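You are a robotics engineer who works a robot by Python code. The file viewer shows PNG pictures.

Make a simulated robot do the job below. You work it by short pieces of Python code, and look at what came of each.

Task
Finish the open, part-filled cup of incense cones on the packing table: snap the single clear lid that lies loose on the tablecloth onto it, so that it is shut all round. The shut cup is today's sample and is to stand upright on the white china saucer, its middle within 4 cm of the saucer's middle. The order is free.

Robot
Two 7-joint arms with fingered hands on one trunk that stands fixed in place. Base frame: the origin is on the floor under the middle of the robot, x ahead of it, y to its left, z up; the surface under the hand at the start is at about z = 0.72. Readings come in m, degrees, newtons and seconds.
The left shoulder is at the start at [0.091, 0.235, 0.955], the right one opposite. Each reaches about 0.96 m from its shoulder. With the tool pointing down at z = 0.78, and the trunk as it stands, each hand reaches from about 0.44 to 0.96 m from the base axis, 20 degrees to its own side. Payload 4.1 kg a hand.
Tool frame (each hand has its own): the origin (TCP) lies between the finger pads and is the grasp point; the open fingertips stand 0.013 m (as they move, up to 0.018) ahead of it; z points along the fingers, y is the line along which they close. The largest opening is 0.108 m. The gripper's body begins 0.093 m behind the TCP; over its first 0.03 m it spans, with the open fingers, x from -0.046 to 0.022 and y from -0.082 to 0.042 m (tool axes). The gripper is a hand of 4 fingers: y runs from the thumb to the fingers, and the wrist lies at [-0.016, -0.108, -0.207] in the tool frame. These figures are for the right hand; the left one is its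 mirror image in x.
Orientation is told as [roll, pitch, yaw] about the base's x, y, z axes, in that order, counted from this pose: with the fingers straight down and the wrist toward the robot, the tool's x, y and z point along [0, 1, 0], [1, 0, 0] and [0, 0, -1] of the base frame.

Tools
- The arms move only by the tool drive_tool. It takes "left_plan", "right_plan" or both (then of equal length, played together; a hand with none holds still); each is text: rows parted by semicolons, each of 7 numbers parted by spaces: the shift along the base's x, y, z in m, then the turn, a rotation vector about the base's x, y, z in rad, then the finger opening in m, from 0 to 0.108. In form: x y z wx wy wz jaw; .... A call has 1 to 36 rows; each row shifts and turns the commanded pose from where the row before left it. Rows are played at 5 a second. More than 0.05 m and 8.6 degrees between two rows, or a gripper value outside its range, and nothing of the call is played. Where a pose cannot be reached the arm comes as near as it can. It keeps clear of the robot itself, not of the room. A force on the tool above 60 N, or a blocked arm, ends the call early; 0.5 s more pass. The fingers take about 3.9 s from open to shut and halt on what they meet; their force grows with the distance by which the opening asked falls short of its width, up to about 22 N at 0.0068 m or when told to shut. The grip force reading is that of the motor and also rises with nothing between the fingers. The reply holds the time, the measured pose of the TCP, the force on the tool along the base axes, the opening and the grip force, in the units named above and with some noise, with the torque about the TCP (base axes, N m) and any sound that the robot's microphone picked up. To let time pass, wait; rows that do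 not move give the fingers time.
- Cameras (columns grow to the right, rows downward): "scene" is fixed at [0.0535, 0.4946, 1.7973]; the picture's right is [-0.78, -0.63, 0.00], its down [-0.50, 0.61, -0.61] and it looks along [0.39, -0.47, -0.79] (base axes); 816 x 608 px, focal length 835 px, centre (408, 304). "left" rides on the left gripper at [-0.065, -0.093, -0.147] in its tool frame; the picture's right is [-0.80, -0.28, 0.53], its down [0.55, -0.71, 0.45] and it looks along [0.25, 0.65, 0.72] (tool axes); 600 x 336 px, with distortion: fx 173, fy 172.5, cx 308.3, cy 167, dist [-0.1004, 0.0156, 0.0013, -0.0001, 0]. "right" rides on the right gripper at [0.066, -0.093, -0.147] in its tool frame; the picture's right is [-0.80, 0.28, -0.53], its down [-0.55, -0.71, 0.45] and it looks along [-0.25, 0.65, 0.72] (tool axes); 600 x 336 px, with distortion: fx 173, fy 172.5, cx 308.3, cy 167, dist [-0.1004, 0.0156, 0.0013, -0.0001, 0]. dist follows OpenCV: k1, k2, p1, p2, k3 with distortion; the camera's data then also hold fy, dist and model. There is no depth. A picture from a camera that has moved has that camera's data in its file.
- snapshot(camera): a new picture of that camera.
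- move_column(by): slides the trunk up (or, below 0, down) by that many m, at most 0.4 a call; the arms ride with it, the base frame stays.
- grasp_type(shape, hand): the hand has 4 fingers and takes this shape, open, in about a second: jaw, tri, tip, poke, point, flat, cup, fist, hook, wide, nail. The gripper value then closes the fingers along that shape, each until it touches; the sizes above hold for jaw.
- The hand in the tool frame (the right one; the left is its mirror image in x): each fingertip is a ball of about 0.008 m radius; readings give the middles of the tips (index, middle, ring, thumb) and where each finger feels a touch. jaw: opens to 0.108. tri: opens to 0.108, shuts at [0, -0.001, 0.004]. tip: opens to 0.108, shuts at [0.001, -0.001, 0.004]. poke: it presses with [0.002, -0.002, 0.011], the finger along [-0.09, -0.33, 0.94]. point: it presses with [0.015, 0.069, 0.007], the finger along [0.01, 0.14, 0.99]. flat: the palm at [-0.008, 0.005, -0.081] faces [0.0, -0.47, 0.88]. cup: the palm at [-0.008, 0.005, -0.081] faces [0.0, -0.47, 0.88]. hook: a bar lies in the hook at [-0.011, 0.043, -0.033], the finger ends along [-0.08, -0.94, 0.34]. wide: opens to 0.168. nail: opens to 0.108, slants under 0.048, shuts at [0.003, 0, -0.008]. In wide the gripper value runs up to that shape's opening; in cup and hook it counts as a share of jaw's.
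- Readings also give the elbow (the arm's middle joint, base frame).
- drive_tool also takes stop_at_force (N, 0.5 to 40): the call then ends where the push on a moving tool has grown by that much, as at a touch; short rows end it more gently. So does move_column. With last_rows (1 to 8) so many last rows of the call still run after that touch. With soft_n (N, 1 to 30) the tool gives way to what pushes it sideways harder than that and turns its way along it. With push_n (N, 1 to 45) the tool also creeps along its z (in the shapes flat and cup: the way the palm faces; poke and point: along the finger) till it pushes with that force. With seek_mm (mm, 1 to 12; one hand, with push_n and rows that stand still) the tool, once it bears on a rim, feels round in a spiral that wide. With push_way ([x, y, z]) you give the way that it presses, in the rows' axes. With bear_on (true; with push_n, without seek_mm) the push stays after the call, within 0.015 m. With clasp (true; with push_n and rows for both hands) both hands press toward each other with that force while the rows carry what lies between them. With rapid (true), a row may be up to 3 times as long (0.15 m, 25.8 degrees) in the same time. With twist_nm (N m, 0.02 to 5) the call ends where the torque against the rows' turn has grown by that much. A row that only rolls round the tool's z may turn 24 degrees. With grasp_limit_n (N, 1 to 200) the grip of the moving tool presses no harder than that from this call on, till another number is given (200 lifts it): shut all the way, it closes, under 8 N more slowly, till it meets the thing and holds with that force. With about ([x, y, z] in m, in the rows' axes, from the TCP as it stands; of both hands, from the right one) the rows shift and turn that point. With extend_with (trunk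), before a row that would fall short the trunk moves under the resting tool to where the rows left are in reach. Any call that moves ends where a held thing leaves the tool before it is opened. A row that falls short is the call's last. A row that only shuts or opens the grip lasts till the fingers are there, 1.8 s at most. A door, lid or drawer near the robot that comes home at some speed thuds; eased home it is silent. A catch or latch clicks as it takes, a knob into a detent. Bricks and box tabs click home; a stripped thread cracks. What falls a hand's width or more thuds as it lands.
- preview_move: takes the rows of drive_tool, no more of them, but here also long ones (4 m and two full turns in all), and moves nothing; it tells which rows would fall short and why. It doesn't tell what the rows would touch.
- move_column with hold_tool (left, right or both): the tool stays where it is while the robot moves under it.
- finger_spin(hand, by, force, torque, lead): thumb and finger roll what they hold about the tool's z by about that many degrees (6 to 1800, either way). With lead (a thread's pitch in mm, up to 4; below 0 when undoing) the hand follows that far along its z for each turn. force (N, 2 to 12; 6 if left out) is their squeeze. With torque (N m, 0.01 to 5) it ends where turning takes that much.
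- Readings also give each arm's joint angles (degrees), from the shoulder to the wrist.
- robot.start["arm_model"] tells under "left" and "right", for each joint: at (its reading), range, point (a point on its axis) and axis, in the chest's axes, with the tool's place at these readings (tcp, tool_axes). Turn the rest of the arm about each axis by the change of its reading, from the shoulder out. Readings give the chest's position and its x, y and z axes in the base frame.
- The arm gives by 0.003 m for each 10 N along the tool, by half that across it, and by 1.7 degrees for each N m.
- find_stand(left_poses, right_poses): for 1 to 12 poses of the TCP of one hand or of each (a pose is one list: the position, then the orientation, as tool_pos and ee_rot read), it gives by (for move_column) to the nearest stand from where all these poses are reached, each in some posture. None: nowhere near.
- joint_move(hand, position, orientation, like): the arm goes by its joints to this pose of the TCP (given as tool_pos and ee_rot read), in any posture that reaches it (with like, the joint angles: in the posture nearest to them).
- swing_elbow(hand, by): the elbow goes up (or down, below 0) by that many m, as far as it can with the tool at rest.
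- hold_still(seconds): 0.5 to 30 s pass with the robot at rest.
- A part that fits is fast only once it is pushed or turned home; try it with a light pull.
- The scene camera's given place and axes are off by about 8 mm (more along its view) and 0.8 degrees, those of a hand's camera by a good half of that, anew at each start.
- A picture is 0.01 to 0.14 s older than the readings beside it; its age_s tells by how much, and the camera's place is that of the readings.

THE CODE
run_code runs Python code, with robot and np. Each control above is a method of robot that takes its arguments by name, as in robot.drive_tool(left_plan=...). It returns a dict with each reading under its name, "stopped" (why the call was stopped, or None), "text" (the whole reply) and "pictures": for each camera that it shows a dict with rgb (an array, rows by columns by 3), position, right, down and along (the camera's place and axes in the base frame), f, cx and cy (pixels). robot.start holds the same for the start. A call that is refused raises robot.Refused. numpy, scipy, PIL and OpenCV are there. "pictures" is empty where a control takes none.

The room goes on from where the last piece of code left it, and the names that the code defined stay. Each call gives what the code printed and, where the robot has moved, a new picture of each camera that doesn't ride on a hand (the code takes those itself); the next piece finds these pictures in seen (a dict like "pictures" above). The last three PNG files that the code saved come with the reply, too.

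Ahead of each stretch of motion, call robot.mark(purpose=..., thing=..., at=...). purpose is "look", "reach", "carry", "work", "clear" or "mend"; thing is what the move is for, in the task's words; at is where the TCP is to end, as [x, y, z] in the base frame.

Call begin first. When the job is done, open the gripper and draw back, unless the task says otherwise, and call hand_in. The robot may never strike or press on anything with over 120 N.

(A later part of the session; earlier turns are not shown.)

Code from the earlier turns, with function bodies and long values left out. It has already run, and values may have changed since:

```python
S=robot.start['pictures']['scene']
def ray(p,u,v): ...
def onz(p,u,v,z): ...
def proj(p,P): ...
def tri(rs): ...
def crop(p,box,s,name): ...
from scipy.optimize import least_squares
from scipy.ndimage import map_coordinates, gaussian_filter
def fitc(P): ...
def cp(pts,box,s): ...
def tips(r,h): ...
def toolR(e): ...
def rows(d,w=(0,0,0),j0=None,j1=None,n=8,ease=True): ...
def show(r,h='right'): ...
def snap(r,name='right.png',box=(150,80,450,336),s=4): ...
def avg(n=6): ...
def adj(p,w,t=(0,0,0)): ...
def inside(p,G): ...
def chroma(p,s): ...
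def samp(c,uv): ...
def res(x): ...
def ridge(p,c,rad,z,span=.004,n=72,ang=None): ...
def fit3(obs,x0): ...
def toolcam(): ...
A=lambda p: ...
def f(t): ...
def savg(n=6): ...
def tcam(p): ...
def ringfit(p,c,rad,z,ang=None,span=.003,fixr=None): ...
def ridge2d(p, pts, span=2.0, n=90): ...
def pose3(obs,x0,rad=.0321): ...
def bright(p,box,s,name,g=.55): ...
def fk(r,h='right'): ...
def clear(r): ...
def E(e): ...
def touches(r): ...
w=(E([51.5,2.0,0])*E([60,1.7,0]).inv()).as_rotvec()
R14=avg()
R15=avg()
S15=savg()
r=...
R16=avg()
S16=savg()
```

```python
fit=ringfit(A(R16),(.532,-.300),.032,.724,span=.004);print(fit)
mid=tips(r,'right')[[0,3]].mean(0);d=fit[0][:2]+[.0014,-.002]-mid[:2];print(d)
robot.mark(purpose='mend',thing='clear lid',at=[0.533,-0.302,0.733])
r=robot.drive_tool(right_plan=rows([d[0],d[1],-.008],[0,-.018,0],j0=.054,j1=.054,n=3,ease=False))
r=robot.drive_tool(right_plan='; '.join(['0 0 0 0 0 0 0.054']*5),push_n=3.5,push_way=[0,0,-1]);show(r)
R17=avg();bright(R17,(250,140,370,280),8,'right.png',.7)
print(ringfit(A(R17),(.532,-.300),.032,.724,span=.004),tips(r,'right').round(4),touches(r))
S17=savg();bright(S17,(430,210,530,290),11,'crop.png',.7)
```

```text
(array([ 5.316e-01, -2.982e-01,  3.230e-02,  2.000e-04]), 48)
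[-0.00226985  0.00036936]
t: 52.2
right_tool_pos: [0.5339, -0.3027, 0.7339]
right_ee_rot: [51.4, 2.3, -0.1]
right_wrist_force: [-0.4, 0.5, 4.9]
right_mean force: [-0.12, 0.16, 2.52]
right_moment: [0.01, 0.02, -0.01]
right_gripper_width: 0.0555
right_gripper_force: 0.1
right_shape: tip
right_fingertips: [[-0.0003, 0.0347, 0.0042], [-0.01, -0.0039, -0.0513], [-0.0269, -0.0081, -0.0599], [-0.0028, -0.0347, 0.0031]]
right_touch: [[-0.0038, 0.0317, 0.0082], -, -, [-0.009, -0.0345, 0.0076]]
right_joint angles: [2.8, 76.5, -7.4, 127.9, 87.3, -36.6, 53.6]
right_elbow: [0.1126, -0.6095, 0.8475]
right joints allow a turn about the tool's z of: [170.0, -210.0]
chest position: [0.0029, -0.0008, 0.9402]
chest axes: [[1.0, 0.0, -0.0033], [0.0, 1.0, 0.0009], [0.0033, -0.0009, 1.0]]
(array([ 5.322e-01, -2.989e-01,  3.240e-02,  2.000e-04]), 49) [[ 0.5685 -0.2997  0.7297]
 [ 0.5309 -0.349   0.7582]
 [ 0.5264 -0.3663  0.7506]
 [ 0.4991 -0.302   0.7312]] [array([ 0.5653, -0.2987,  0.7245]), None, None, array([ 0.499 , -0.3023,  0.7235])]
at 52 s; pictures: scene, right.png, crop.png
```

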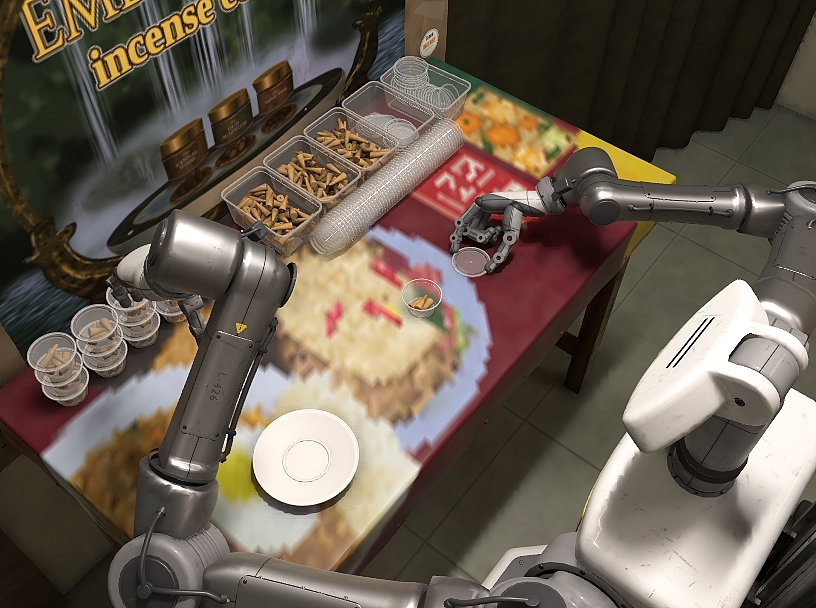

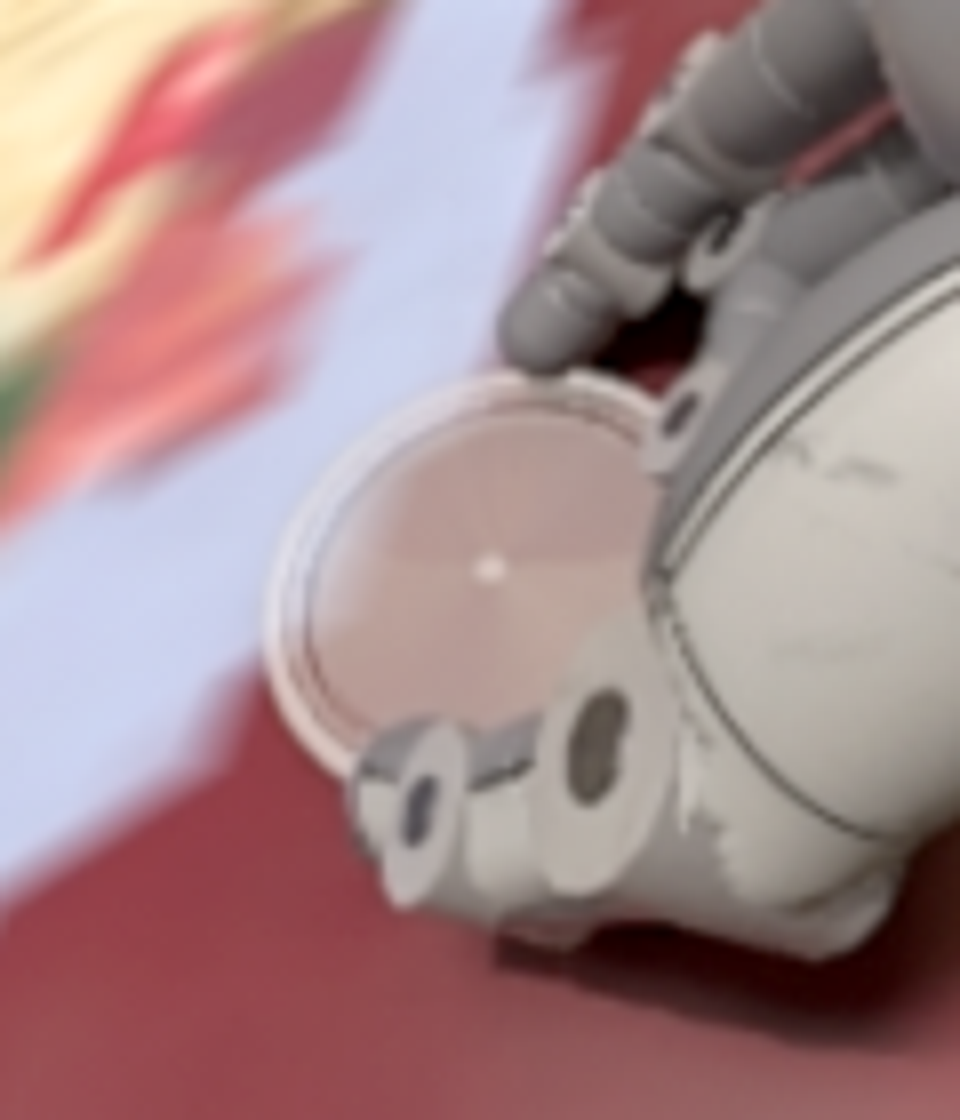

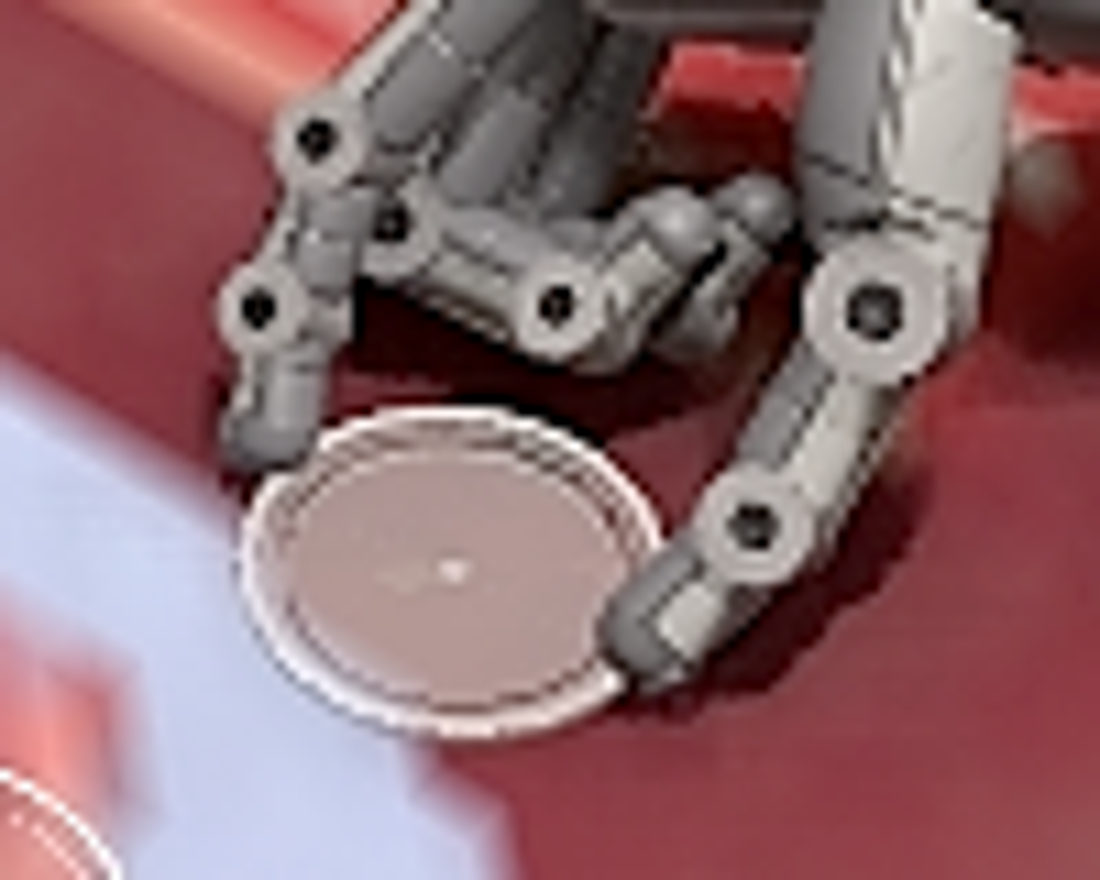

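```python
r=robot.drive_tool(right_plan='; '.join(['0 0 0 0 0 0 0.038']*3),push_n=3,push_way=[0,0,-1],grasp_limit_n=6);show(r)
R18=avg();bright(R18,(250,140,370,280),8,'right.png',.7)
print(ringfit(A(R18),(.532,-.300),.032,.724,span=.004),tips(r,'right').round(4),touches(r))
S18=savg();bright(S18,(430,210,530,290),11,'crop.png',.7)
```

```text
t: 54.1
right_tool_pos: [0.5337, -0.3026, 0.7342]
right_ee_rot: [51.5, 2.5, -0.2]
right_wrist_force: [-0.6, 0.2, 2.7]
right_mean force: [0.16, 0.14, 2.44]
right_moment: [0.02, 0.05, 0.01]
right_gripper_width: 0.0469
right_gripper_force: 6.6
right_shape: tip
right_fingertips: [[0.0007, 0.0301, 0.0037], [-0.0092, -0.0043, -0.0604], [-0.027, -0.006, -0.068], [-0.0034, -0.0325, 0.0036]]
right_touch: [[-0.0036, 0.0306, 0.0114], -, -, [-0.0085, -0.0346, 0.0099]]
right_joint angles: [2.8, 76.6, -7.4, 127.9, 87.3, -36.7, 53.8]
right_elbow: [0.1132, -0.6072, 0.8522]
right joints allow a turn about the tool's z of: [170.0, -210.0]
chest position: [0.0029, -0.0008, 0.9402]
chest axes: [[1.0, 0.0, -0.0033], [0.0, 1.0, 0.0009], [0.0033, -0.0009, 1.0]]
(array([ 5.310e-01, -2.986e-01,  3.240e-02,  2.000e-04]), 44) [[ 0.5637 -0.2994  0.7311]
 [ 0.5305 -0.3556  0.7648]
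 [ 0.5284 -0.3726  0.7556]
 [ 0.501  -0.3018  0.7307]] [array([ 0.5639, -0.296 ,  0.723 ]), None, None, array([ 0.4986, -0.3   ,  0.7229])]
at 54 s; pictures: scene, right.png, crop.png
```

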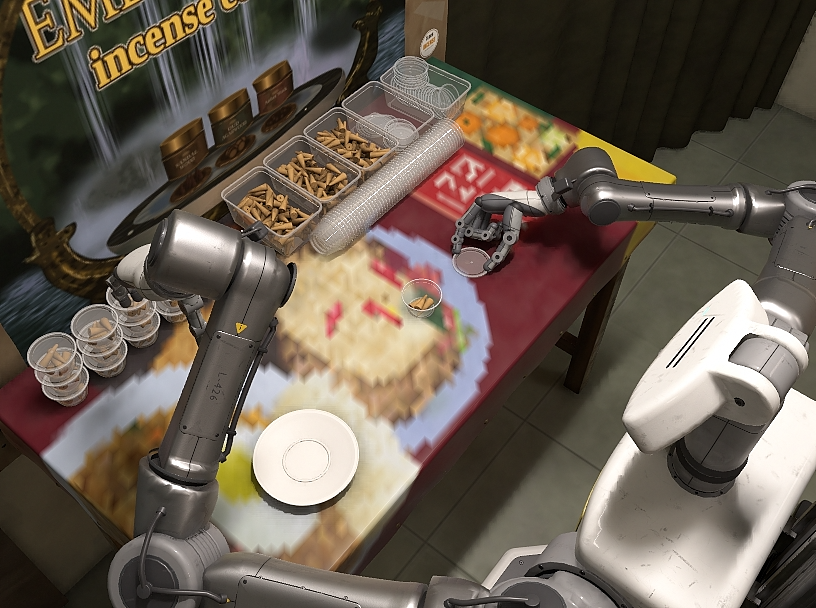

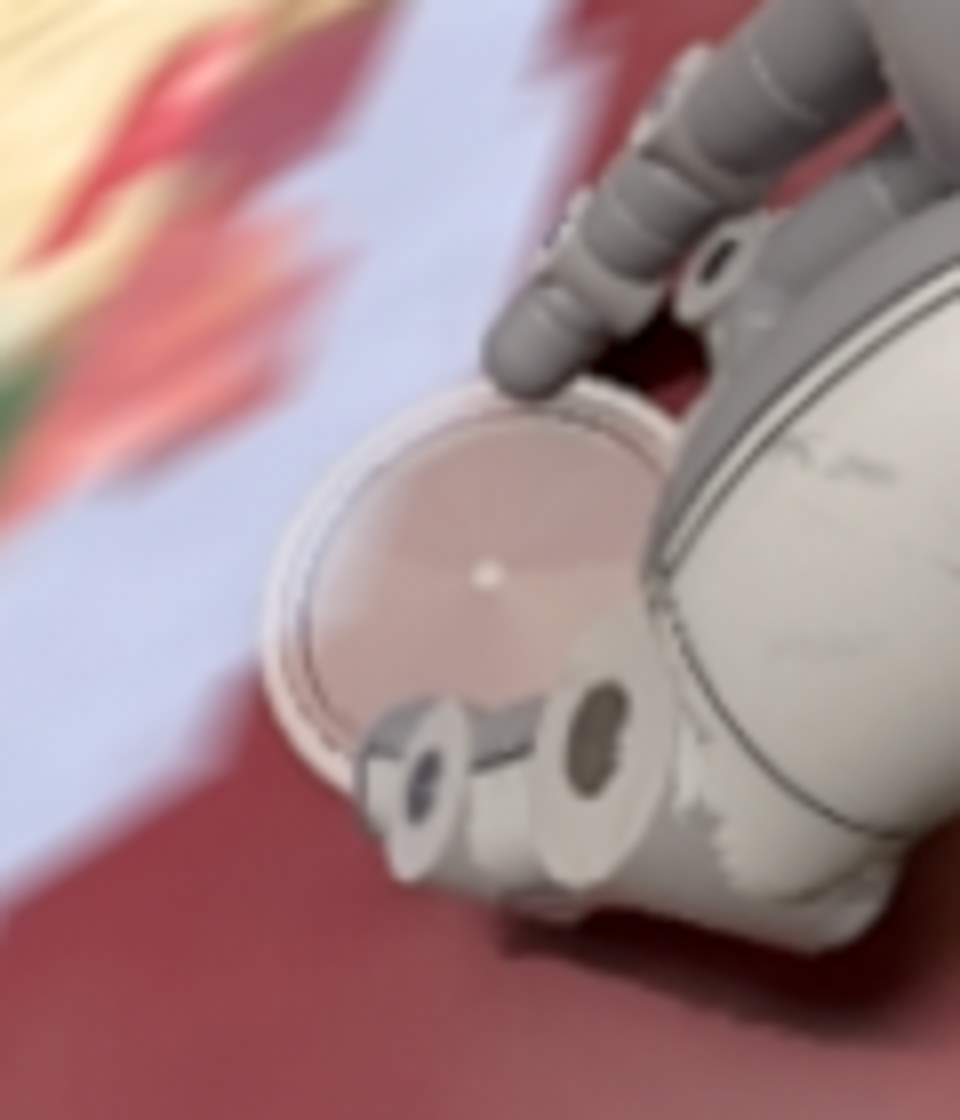

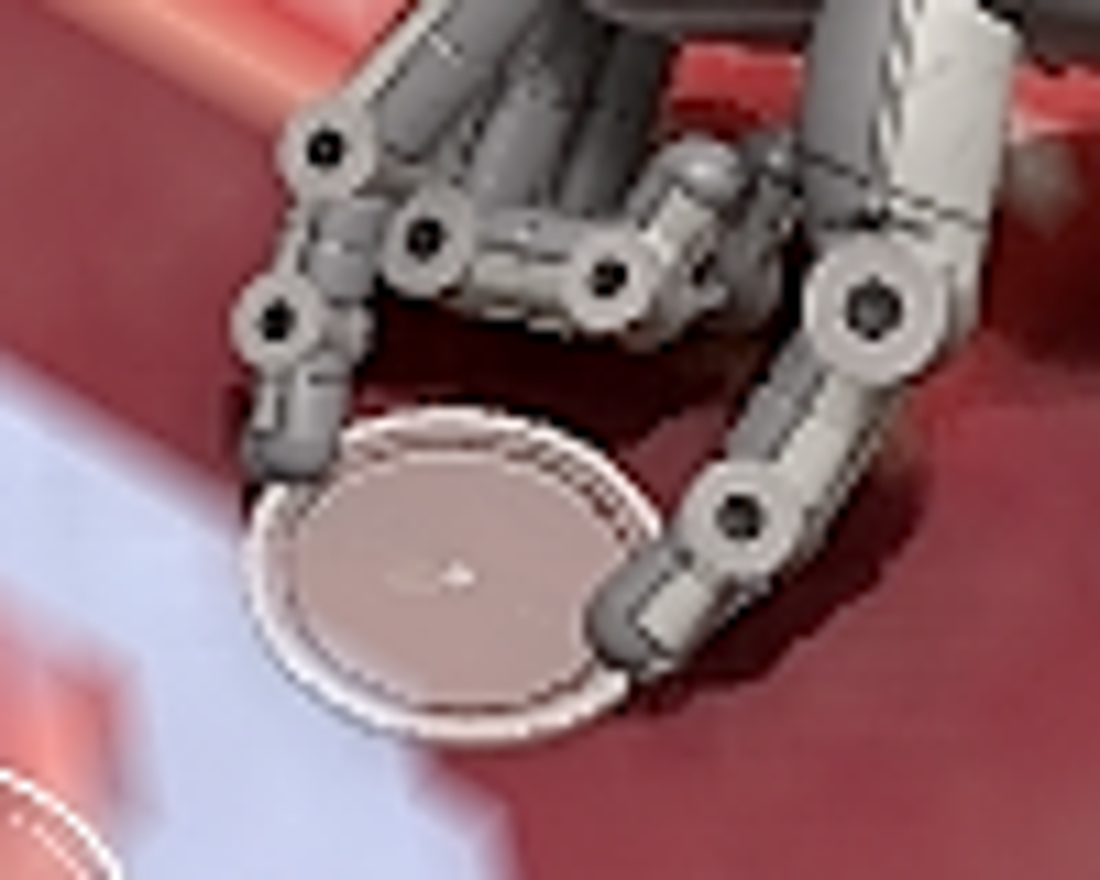

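```python
robot.mark(purpose='carry',thing='clear lid',at=[0.54,-0.174,0.78])
r=robot.drive_tool(right_plan='0 0 0.001 0 0 0 0.038; 0 0 0.002 0 0 0 0.038; 0 0 0.004 0 0 0 0.038; 0 0 0.005 0 0 0 0.038; 0 0 0.003 0 0 0 0.038');show(r)
R19=avg();bright(R19,(250,140,370,280),8,'right.png',.7)
print(tips(r,'right').round(4),touches(r))
S19=savg();bright(S19,(430,210,530,290),11,'crop.png',.7)
```

```text
t: 55.6
right_tool_pos: [0.5335, -0.3029, 0.7488]
right_ee_rot: [51.4, 1.9, -0.2]
right_wrist_force: [-0.8, 0.1, -0.1]
right_moment: [-0.03, 0.04, -0.02]
right_gripper_width: 0.0461
right_gripper_force: 6.1
right_shape: tip
right_fingertips: [[0.0007, 0.0301, 0.0037], [-0.0096, -0.0026, -0.063], [-0.0266, -0.0044, -0.0698], [-0.0035, -0.0317, 0.0022]]
right_touch: [[-0.0043, 0.0308, 0.0121], -, -, [-0.0083, -0.0337, 0.0123]]
right_joint angles: [2.6, 77.7, -5.7, 128.8, 87.9, -36.7, 54.6]
right_elbow: [0.1101, -0.6128, 0.8549]
right joints allow a turn about the tool's z of: [170.0, -210.0]
chest position: [0.0032, -0.001, 0.9402]
chest axes: [[1.0, 0.0, -0.0037], [0.0, 1.0, 0.0011], [0.0037, -0.0011, 1.0]]
[[ 0.5635 -0.2997  0.746 ]
 [ 0.5318 -0.3581  0.7807]
 [ 0.5296 -0.374   0.7717]
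 [ 0.5017 -0.3033  0.7457]] [array([ 0.5639, -0.2962,  0.7369]), None, None, array([ 0.4994, -0.2983,  0.7358])]
at 56 s; pictures: scene, right.png, crop.png
```

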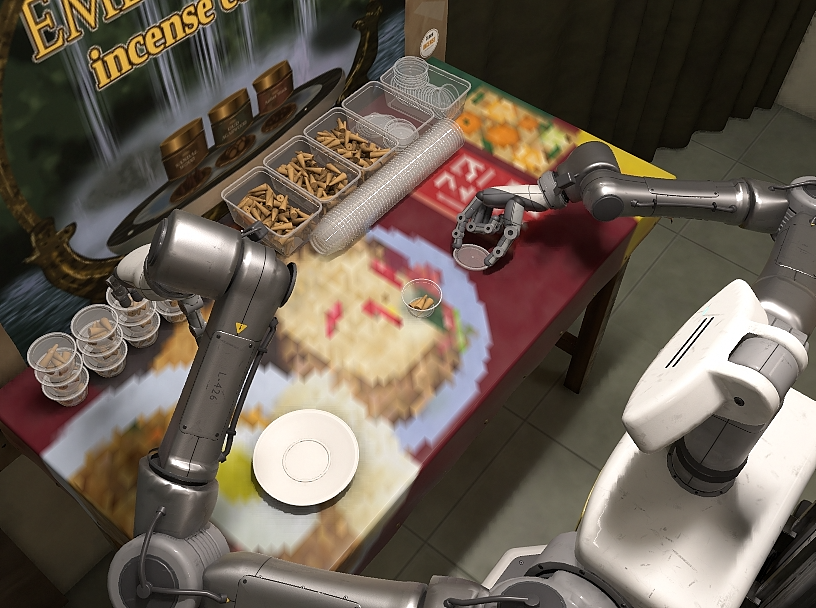

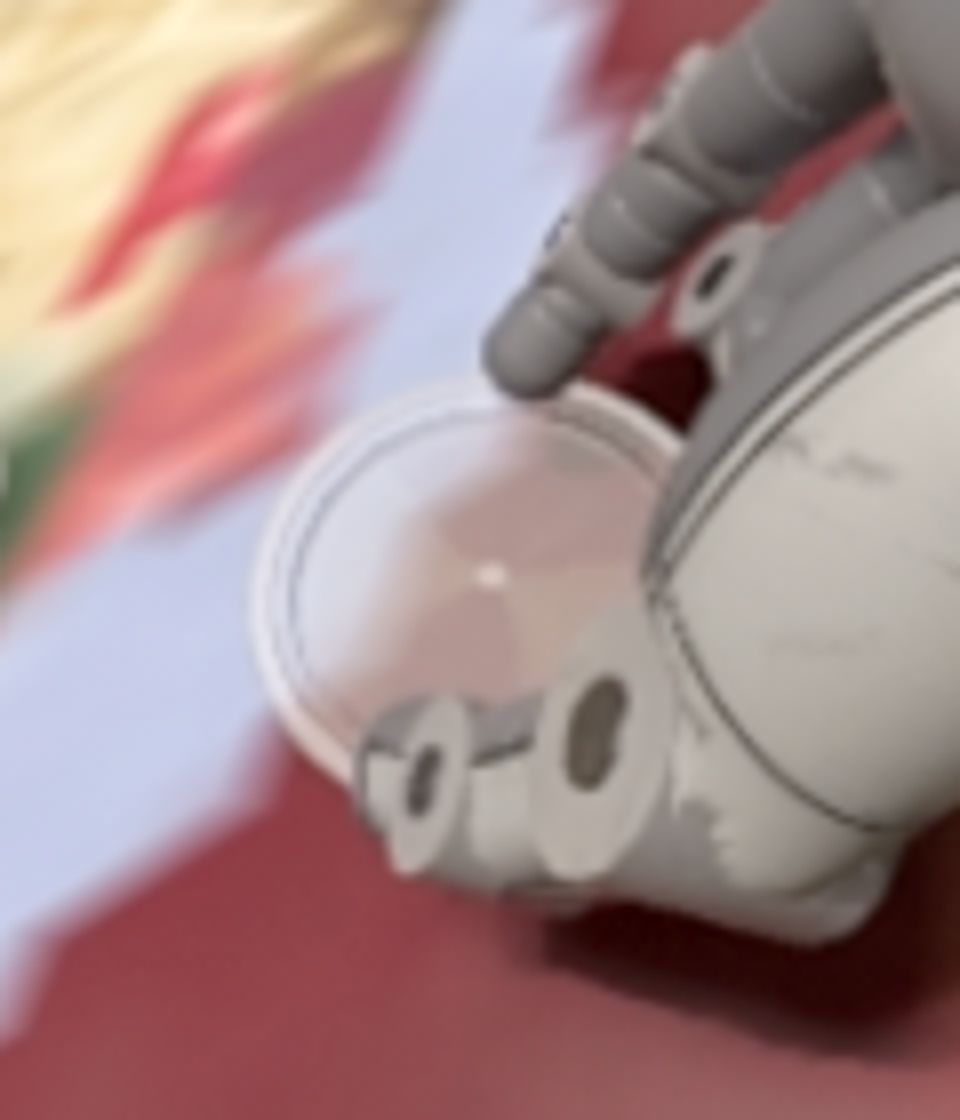

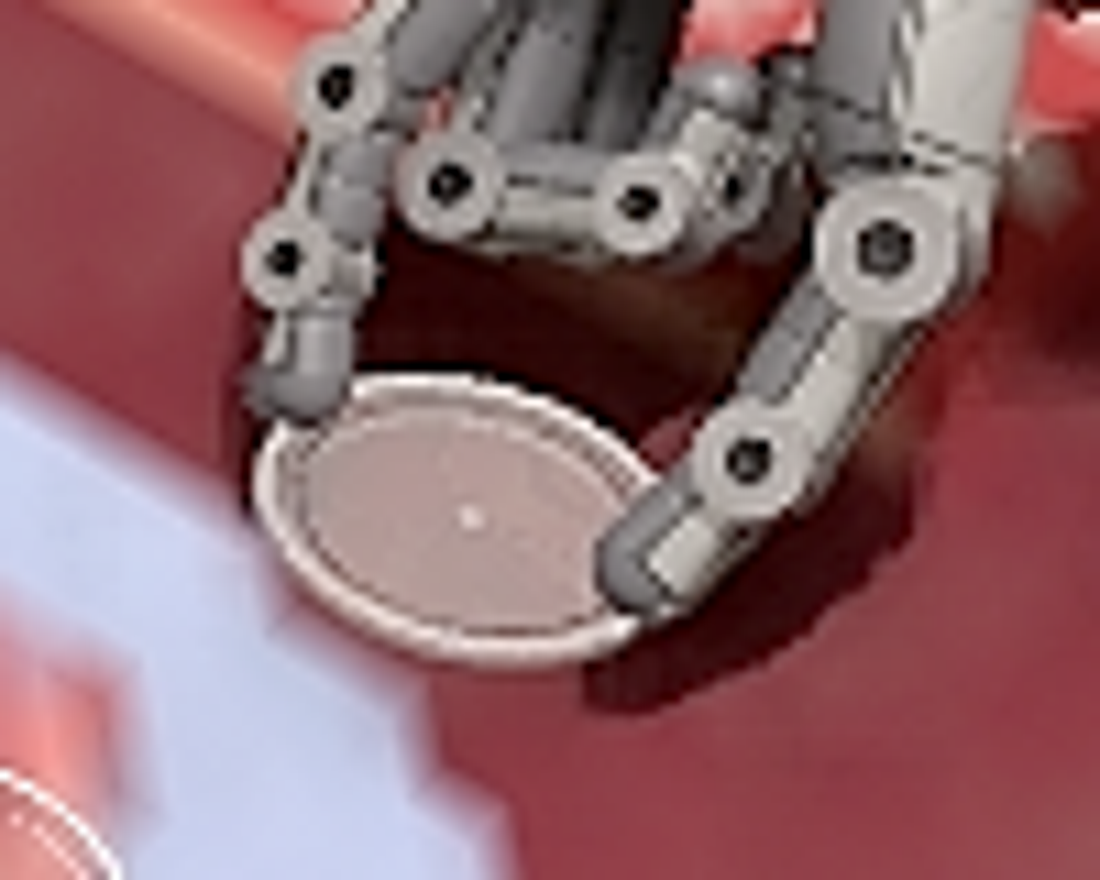

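```python
lp=cp([(260,600),(290,490),(370,415),(460,385),(600,395),(670,435),(285,705),(335,760)],(250,140),8)
def lidpose(p,r,pts=lp):
    uv=ridge2d(p,pts,span=1.6)
    keep=(uv[:,0]<250+645/8)|(uv[:,1]<140+450/8);keep&=~((uv[:,0]>250+345/8)&(uv[:,1]>140+620/8));keep&=~((abs(uv[:,0]-250-528/8)<5.5)&(uv[:,1]<195))
    return pose3([(A(p),uv[keep])],[*(np.array(r['right_tool_pos'])+[-.002,.005,-.01]),0,0.1],rad=.0323)
print('flat ref',lidpose(R18,{'right_tool_pos':[.5337,-.3026,.7342]},cp([(272,630),(300,520),(380,425),(470,385),(600,388),(665,425),(295,720),(340,775)],(250,140),8)))
print(lidpose(R19,r));R20=avg();print(lidpose(R20,r))
for p in (R17,R18,R19):
    f_=ringfit(A(p),(.54,-.172),.0317,.755,span=.006);uv=ridge(A(p),f_[0][:2],f_[0][2],.755,.003);print(f_,pose3([(A(p),uv)],[.54,-.172,.755,0,0],rad=.0317))
bright(R20,(180,120,380,280),6,'right.png',.8)
```

```text
flat ref (array([ 0.5315, -0.2981,  0.724 ]), array([-0.6, -0.6]), np.float64(5e-05), 28)
(array([ 0.5309, -0.3023,  0.7386]), array([ 0.1, 14.3]), np.float64(7e-05), 34)
(array([ 0.5307, -0.3025,  0.7389]), array([-0.2, 14.4]), np.float64(0.0001), 34)
(array([ 5.407e-01, -1.680e-01,  3.230e-02,  3.000e-04]), 68) (array([ 0.5398, -0.1699,  0.756 ]), array([-1.2,  0.6]), np.float64(0.00026), 69)
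(array([ 5.405e-01, -1.682e-01,  3.220e-02,  2.000e-04]), 68) (array([ 0.5401, -0.1693,  0.7557]), array([-1.3,  0.6]), np.float64(0.00023), 69)
(array([ 5.409e-01, -1.698e-01,  3.260e-02,  5.000e-04]), 70) (array([ 0.5405, -0.1704,  0.7552]), array([-1.4,  1.3]), np.float64(0.00033), 71)
at 56 s; pictures: right.png
```

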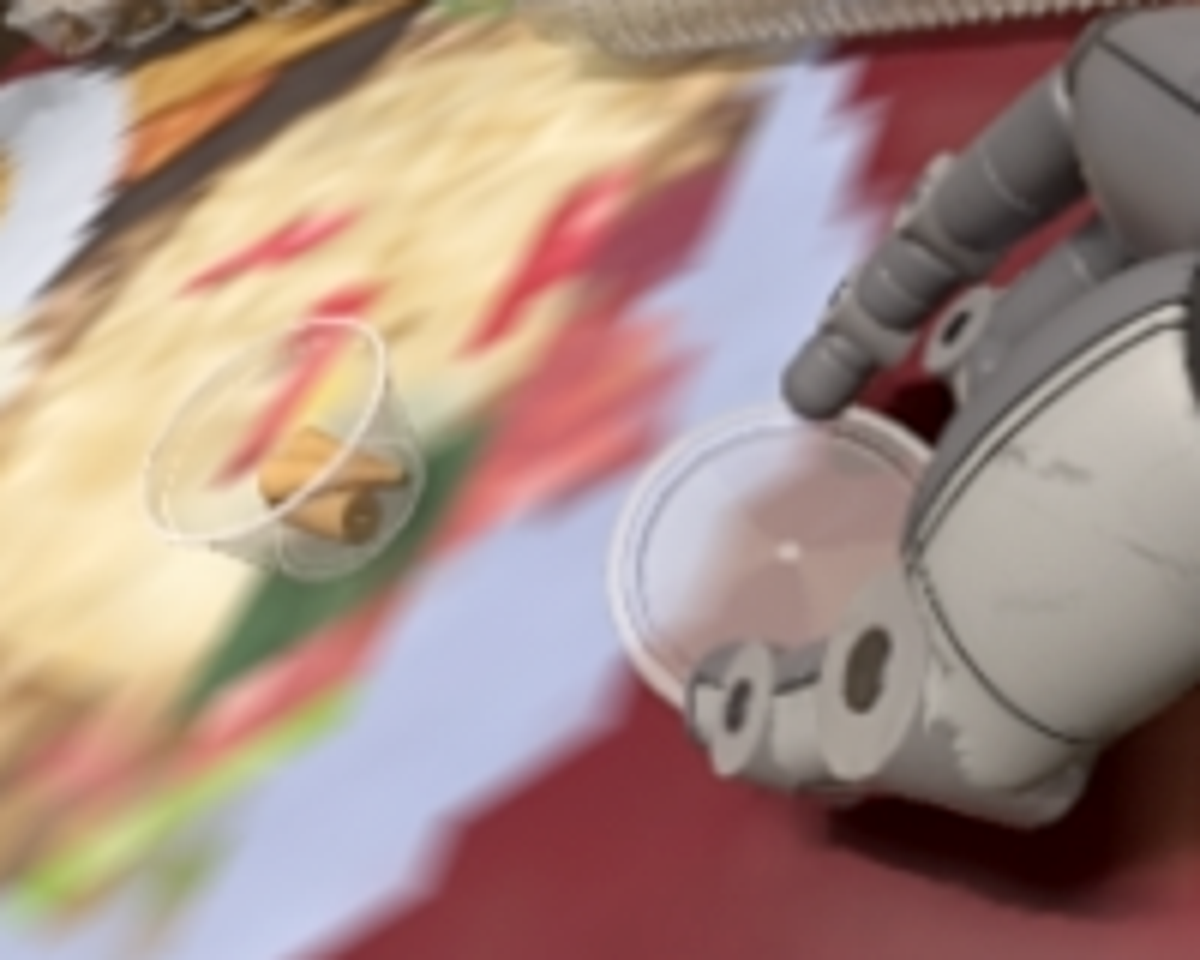

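```python
def path(P,Wv,j):
    P=np.array(P);Wv=np.array(Wv)
    return '; '.join(' '.join('%.5f'%x for x in [*(P[i+1]-P[i]),*(Wv[i+1]-Wv[i]),j if np.isscalar(j) else j[i+1]]) for i in range(len(P)-1))
sm=lambda t:(lambda u:3*u*u-2*u**3)(np.clip(t,0,1))
lc=np.array([.531,-.301,.7387]);t=np.linspace(0,1,15)
P=np.c_[(.540-lc[0])*sm(t),(-.170-lc[1])*sm((t-.08)/.92),.038*sm(t/.5)-.009*sm((t-.6)/.4)]
robot.mark(purpose='carry',thing='clear lid',at=[0.542,-0.170,0.766])
r=robot.drive_tool(right_plan=path(P,np.outer(sm(t),[np.radians(-14.8),0,0]),.038),about=list(lc-np.array(r['right_tool_pos'])));show(r);clear(r)
R21=avg(10);bright(R21,(250,140,370,280),8,'right.png',1.0)
print(lidpose(R21,r),touches(r))
S21=savg();bright(S21,(375,250,475,330),11,'crop.png',1.0)
```

```text
t: 58.8
right_tool_pos: [0.5422, -0.1676, 0.7766]
right_ee_rot: [36.3, 1.9, -0.8]
right_wrist_force: [-0.3, -0.3, 0.1]
right_moment: [0.01, 0.0, -0.01]
right_gripper_width: 0.0455
right_gripper_force: 5.2
right_shape: tip
right_fingertips: [[0.0007, 0.0301, 0.0037], [-0.0096, -0.0026, -0.063], [-0.0266, -0.0044, -0.0698], [-0.0035, -0.0317, 0.0022]]
right_touch: [[-0.0039, 0.0306, 0.0111], -, -, [-0.0083, -0.0341, 0.0109]]
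right_joint angles: [32.0, 65.6, -28.8, 140.6, 54.3, -64.9, 86.6]
right_elbow: [0.2455, -0.5654, 0.8261]
right joints allow a turn about the tool's z of: [90.0, -240.0]
chest position: [0.0039, -0.0003, 0.9393]
chest axes: [[1.0, 0.0, -0.004], [0.0, 1.0, 0.0005], [0.004, -0.0005, 1.0]]
tcp [ 0.54  -0.167  0.779] wrist [ 0.434 -0.301  0.939] forearm end [ 0.382 -0.274  0.911] housing end [ 0.342 -0.254  0.89 ] elbow [ 0.246 -0.564  0.824]
(array([ 0.5403, -0.1697,  0.767 ]), array([-1.5,  3.7]), np.float64(9e-05), 39) [array([ 0.5725, -0.1646,  0.7643]), None, None, array([ 0.5077, -0.1674,  0.764 ])]
at 59 s; pictures: scene, right.png, crop.png
```

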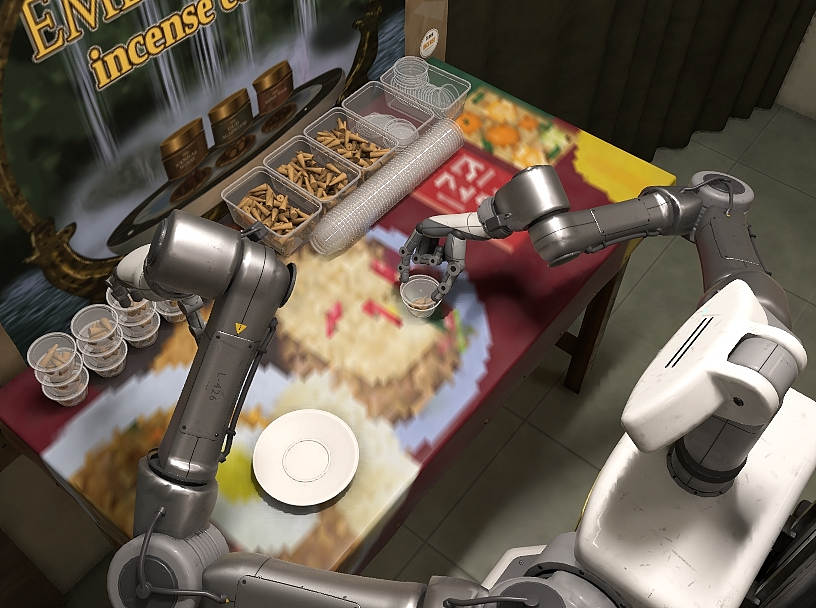

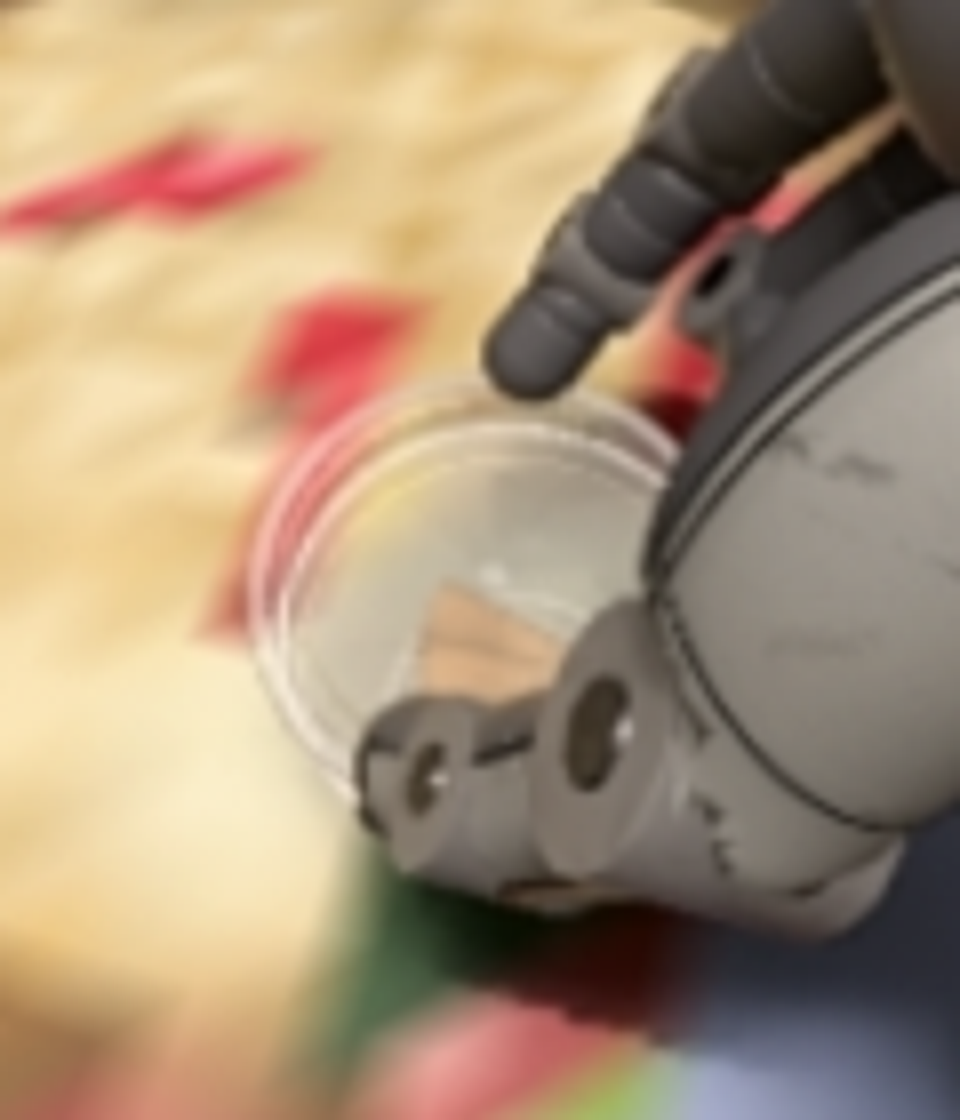

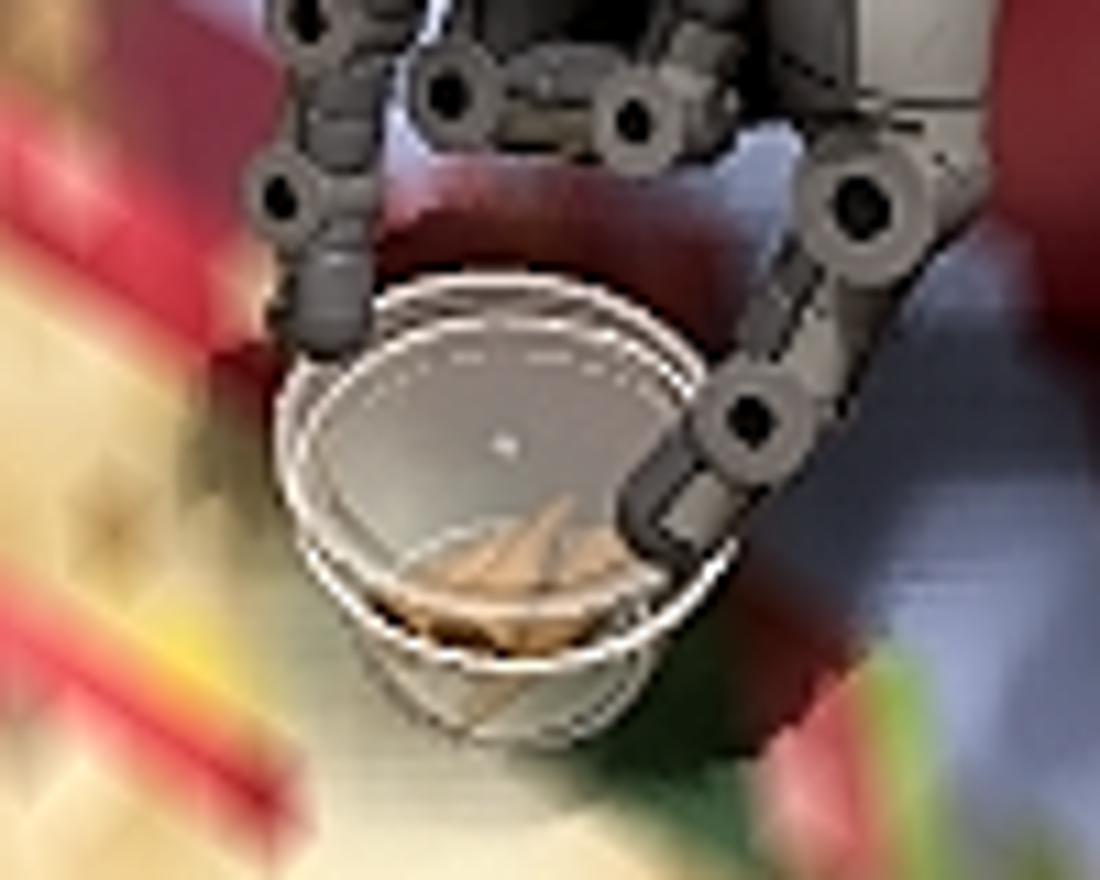

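```python
def sel(uv,box,s,f):
    q=(uv+.5-np.array(box))*s;return uv[f(q[:,0],q[:,1])]
cupS_uv=ridge2d(S19,cp([(175,595),(335,470),(494,600),(335,723),(222,507),(448,510),(448,687),(222,686)],(380,220),8),span=1.5)
cupR_uv=sel(ridge2d(R21,cp([(283,620),(305,540),(370,465),(440,432),(500,425),(600,442),(655,475),(300,700),(335,755)],(250,140),8),span=1.2),(250,140),8,lambda u,v:((u<340)&(v<740))|((v<480)&(u<655))|((u<400)&(v<600)))
cR=pose3([(A(R21),cupR_uv)],[.54,-.17,.755,0,0],rad=.0317);print('cup hand',cR)
for z in(.754,.756,.758):print(z,fitc(np.array([onz(A(R21),u,v,z) for u,v in cupR_uv])))
zc=.7555;cc,rc=fitc(np.array([onz(A(R21),u,v,zc) for u,v in cupR_uv]))
def fs(w):
    c,_=fitc(np.array([onz(adj(S,[w[0],w[1],0]),u,v,zc) for u,v in cupS_uv]));return c-cc
ws=least_squares(fs,[0,0]).x;AS=lambda p:adj(p,[ws[0],ws[1],0]);print(np.degrees(ws),fitc(np.array([onz(AS(S),u,v,zc) for u,v in cupS_uv])))
print('cup both',pose3([(A(R21),cupR_uv),(AS(S),cupS_uv)],[.54,-.17,.755,0,0],rad=.0317))
lidS_uv=sel(ridge2d(S21,cp([(283,440),(305,370),(420,287),(510,275),(620,300),(690,360),(330,535),(420,595),(510,610),(620,590)],(375,250),11),span=1.3),(375,250),11,lambda u,v:((v<370)&(u>390)&(u<690))|((u<310)&(v>380)&(v<470))|((v>560)&(u<630)))
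lidR_uv=sel(ridge2d(R21,lp,span=1.6),(250,140),8,lambda u,v:((u<330)&(v<740))|((v<450)&(u>590)&(u<680))|((u<470)&(v<600)))
print('lid both',pose3([(A(R21),lidR_uv),(AS(S21),lidS_uv)],[.54,-.17,.767,0,0],rad=.0322))
print('dot',tri([ray(A(R21),*cp([(495,573)],(250,140),8)[0]),ray(AS(S21),*cp([(504,442)],(375,250),11)[0])]),cc)
```

```text
cup hand (array([ 0.5386, -0.1713,  0.7559]), array([1.4, 2. ]), np.float64(7e-05), 38)
0.754 (array([ 0.54004599, -0.17034348]), np.float64(0.0318045423179402))
0.756 (array([ 0.53919128, -0.17064637]), np.float64(0.031462987000894595))
0.758 (array([ 0.53833658, -0.17094925]), np.float64(0.031121431683866857))
[-0.01647772  0.95132073] (array([ 0.53940496, -0.17057064]), np.float64(0.03170338144148329))
cup both (array([ 0.5395, -0.1707,  0.7553]), array([-0.1, -0.3]), np.float64(0.00013), 126)
lid both (array([ 0.5406, -0.1695,  0.7664]), array([-0.9,  3.9]), np.float64(0.00014), 84)
dot (array([ 0.54080325, -0.16933902,  0.76661721]), [np.float64(3.3566660654411965e-05), np.float64(3.356666065439593e-05)]) [ 0.53940496 -0.17057064]
at 59 s; pictures: none, as the robot has not moved
```

```python
lc=np.array([.5406,-.1695,.7664])
r=robot.drive_tool(right_plan=rows([-.0012,-.0012,-.006],np.radians([-4.2,-.8,0]),j0=.038,j1=.038,n=4),about=list(lc-np.array(r['right_tool_pos'])),stop_at_force=3);show(r)
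R22=avg(10);bright(R22,(270,170,350,250),12,'right.png',1.0)
S22=savg(10);bright(S22,(385,260,465,325),14,'crop.png',1.0)
def dot(p,guess,rad=2.5):
    g=p['rgb'].astype(float).min(-1);g=gaussian_filter(g,.8)-gaussian_filter(g,2)
    u,v=np.meshgrid(guess[0]+np.linspace(-rad,rad,61),guess[1]+np.linspace(-rad,rad,61))
    s=map_coordinates(g,[v.ravel(),u.ravel()],order=3);i=s.argmax();return u.ravel()[i],v.ravel()[i]
def dot3(Rp,Sp,g): return tri([ray(A(Rp),*dot(Rp,proj(A(Rp),g)[0])),ray(AS(Sp),*dot(Sp,proj(AS(Sp),g)[0],2))])
print(dot3(R22,S22,[.5395,-.1706,.7605]),touches(r))
```

```text
t: 60.1
right_tool_pos: [0.5433, -0.1711, 0.7707]
right_ee_rot: [32.4, 0.8, -1.0]
right_wrist_force: [-0.3, 0.3, -0.8]
right_moment: [0.02, -0.01, 0.0]
right_gripper_width: 0.0455
right_gripper_force: 5.8
right_shape: tip
right_fingertips: [[0.0007, 0.0301, 0.0037], [-0.0096, -0.0026, -0.063], [-0.0266, -0.0044, -0.0698], [-0.0035, -0.0317, 0.0022]]
right_touch: [[-0.0031, 0.031, 0.0116], -, -, [-0.0076, -0.0337, 0.0115]]
right_joint angles: [33.5, 65.4, -31.0, 141.3, 51.7, -68.0, 86.3]
right_elbow: [0.2533, -0.5621, 0.8279]
right joints allow a turn about the tool's z of: [90.0, -240.0]
chest position: [0.0038, -0.0004, 0.9393]
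chest axes: [[1.0, 0.0, -0.004], [0.0, 1.0, 0.0006], [0.004, -0.0006, 1.0]]
(array([ 0.53931003, -0.17066911,  0.76165109]), [np.float64(0.00020741464386385243), np.float64(0.00020741464386392824)]) [array([ 0.5742, -0.168 ,  0.7588]), None, None, array([ 0.5094, -0.1708,  0.7574])]
at 60 s; pictures: scene, right.png, crop.png
```

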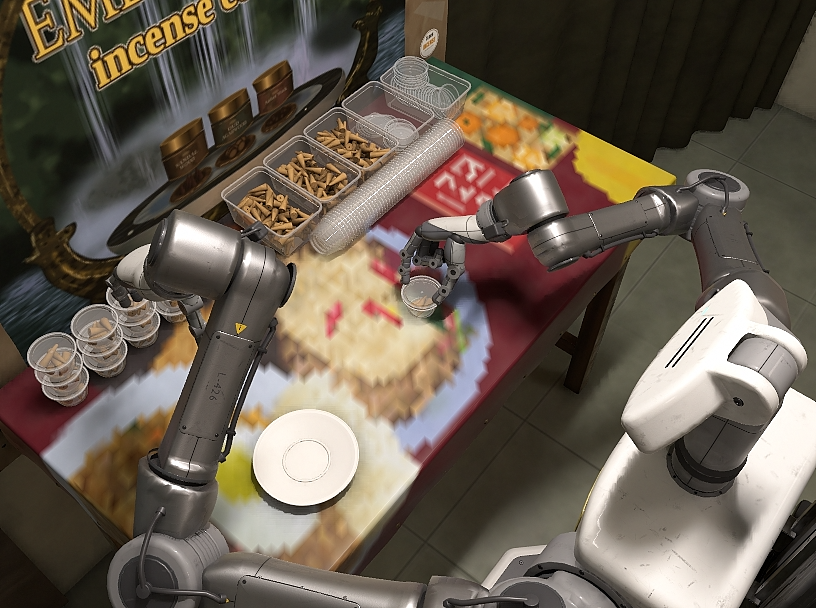

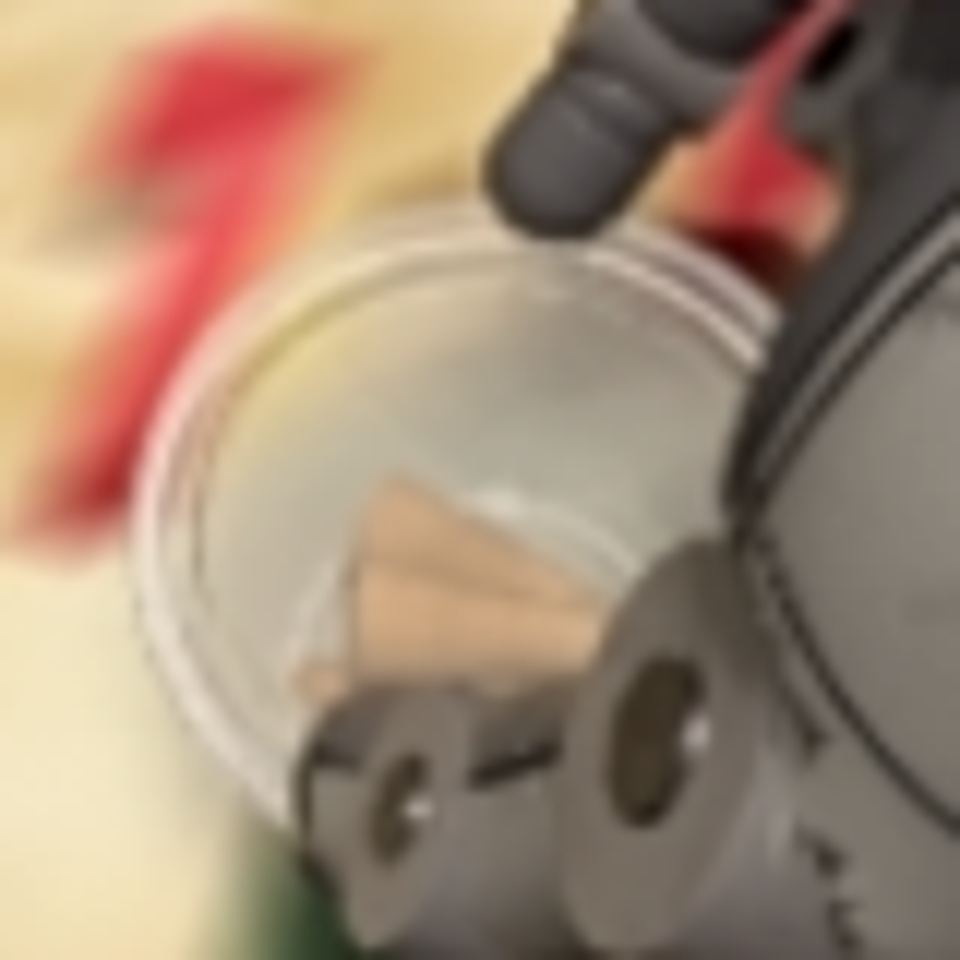

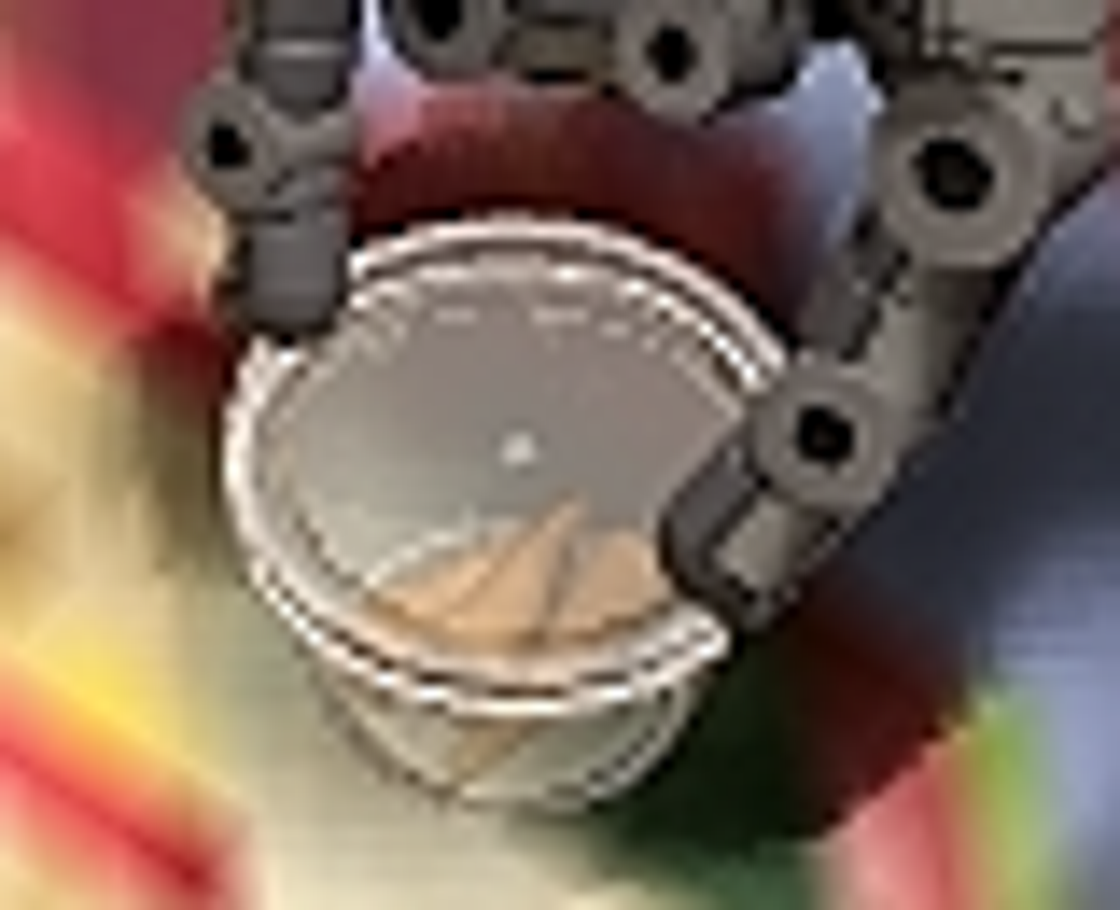

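```python
robot.mark(purpose='work',thing='clear lid onto the cup',at=[0.543,-0.171,0.765])
r=robot.drive_tool(right_plan='; '.join(['0 0 0 0 0 0 0.038']*6),push_n=3,push_way=[0,0,-1]);show(r)
R23=avg(10);bright(R23,(270,170,350,250),12,'right.png',1.0)
S23=savg(10);bright(S23,(385,260,465,325),14,'crop.png',1.0)
print(dot3(R23,S23,[.5395,-.1706,r['right_tool_pos'][2]-.009]),touches(r))
```

```text
t: 61.5
right_tool_pos: [0.542, -0.17, 0.7691]
right_ee_rot: [32.5, 0.9, -0.9]
right_wrist_force: [-0.3, -0.5, 4.0]
right_mean force: [-0.26, 0.01, 1.12]
right_moment: [0.03, 0.09, 0.02]
right_gripper_width: 0.0455
right_gripper_force: 5.4
right_shape: tip
right_fingertips: [[0.0007, 0.0301, 0.0037], [-0.0096, -0.0026, -0.063], [-0.0266, -0.0044, -0.0698], [-0.0035, -0.0317, 0.0022]]
right_touch: [[-0.0027, 0.031, 0.0109], -, -, [-0.0071, -0.0332, 0.0097]]
right_joint angles: [33.2, 65.1, -31.3, 141.2, 51.1, -67.9, 86.3]
right_elbow: [0.2507, -0.5608, 0.8227]
right joints allow a turn about the tool's z of: [90.0, -240.0]
chest position: [0.0036, -0.0003, 0.9393]
chest axes: [[1.0, 0.0, -0.0037], [0.0, 1.0, 0.0005], [0.0037, -0.0005, 1.0]]
heard: snap
(array([ 0.53908614, -0.17014563,  0.75771913]), [np.float64(5.871581945350127e-05), np.float64(5.871581945355404e-05)]) [array([ 0.5729, -0.1669,  0.758 ]), None, None, array([ 0.5086, -0.1703,  0.7576])]
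at 62 s; pictures: scene, right.png, crop.png
```

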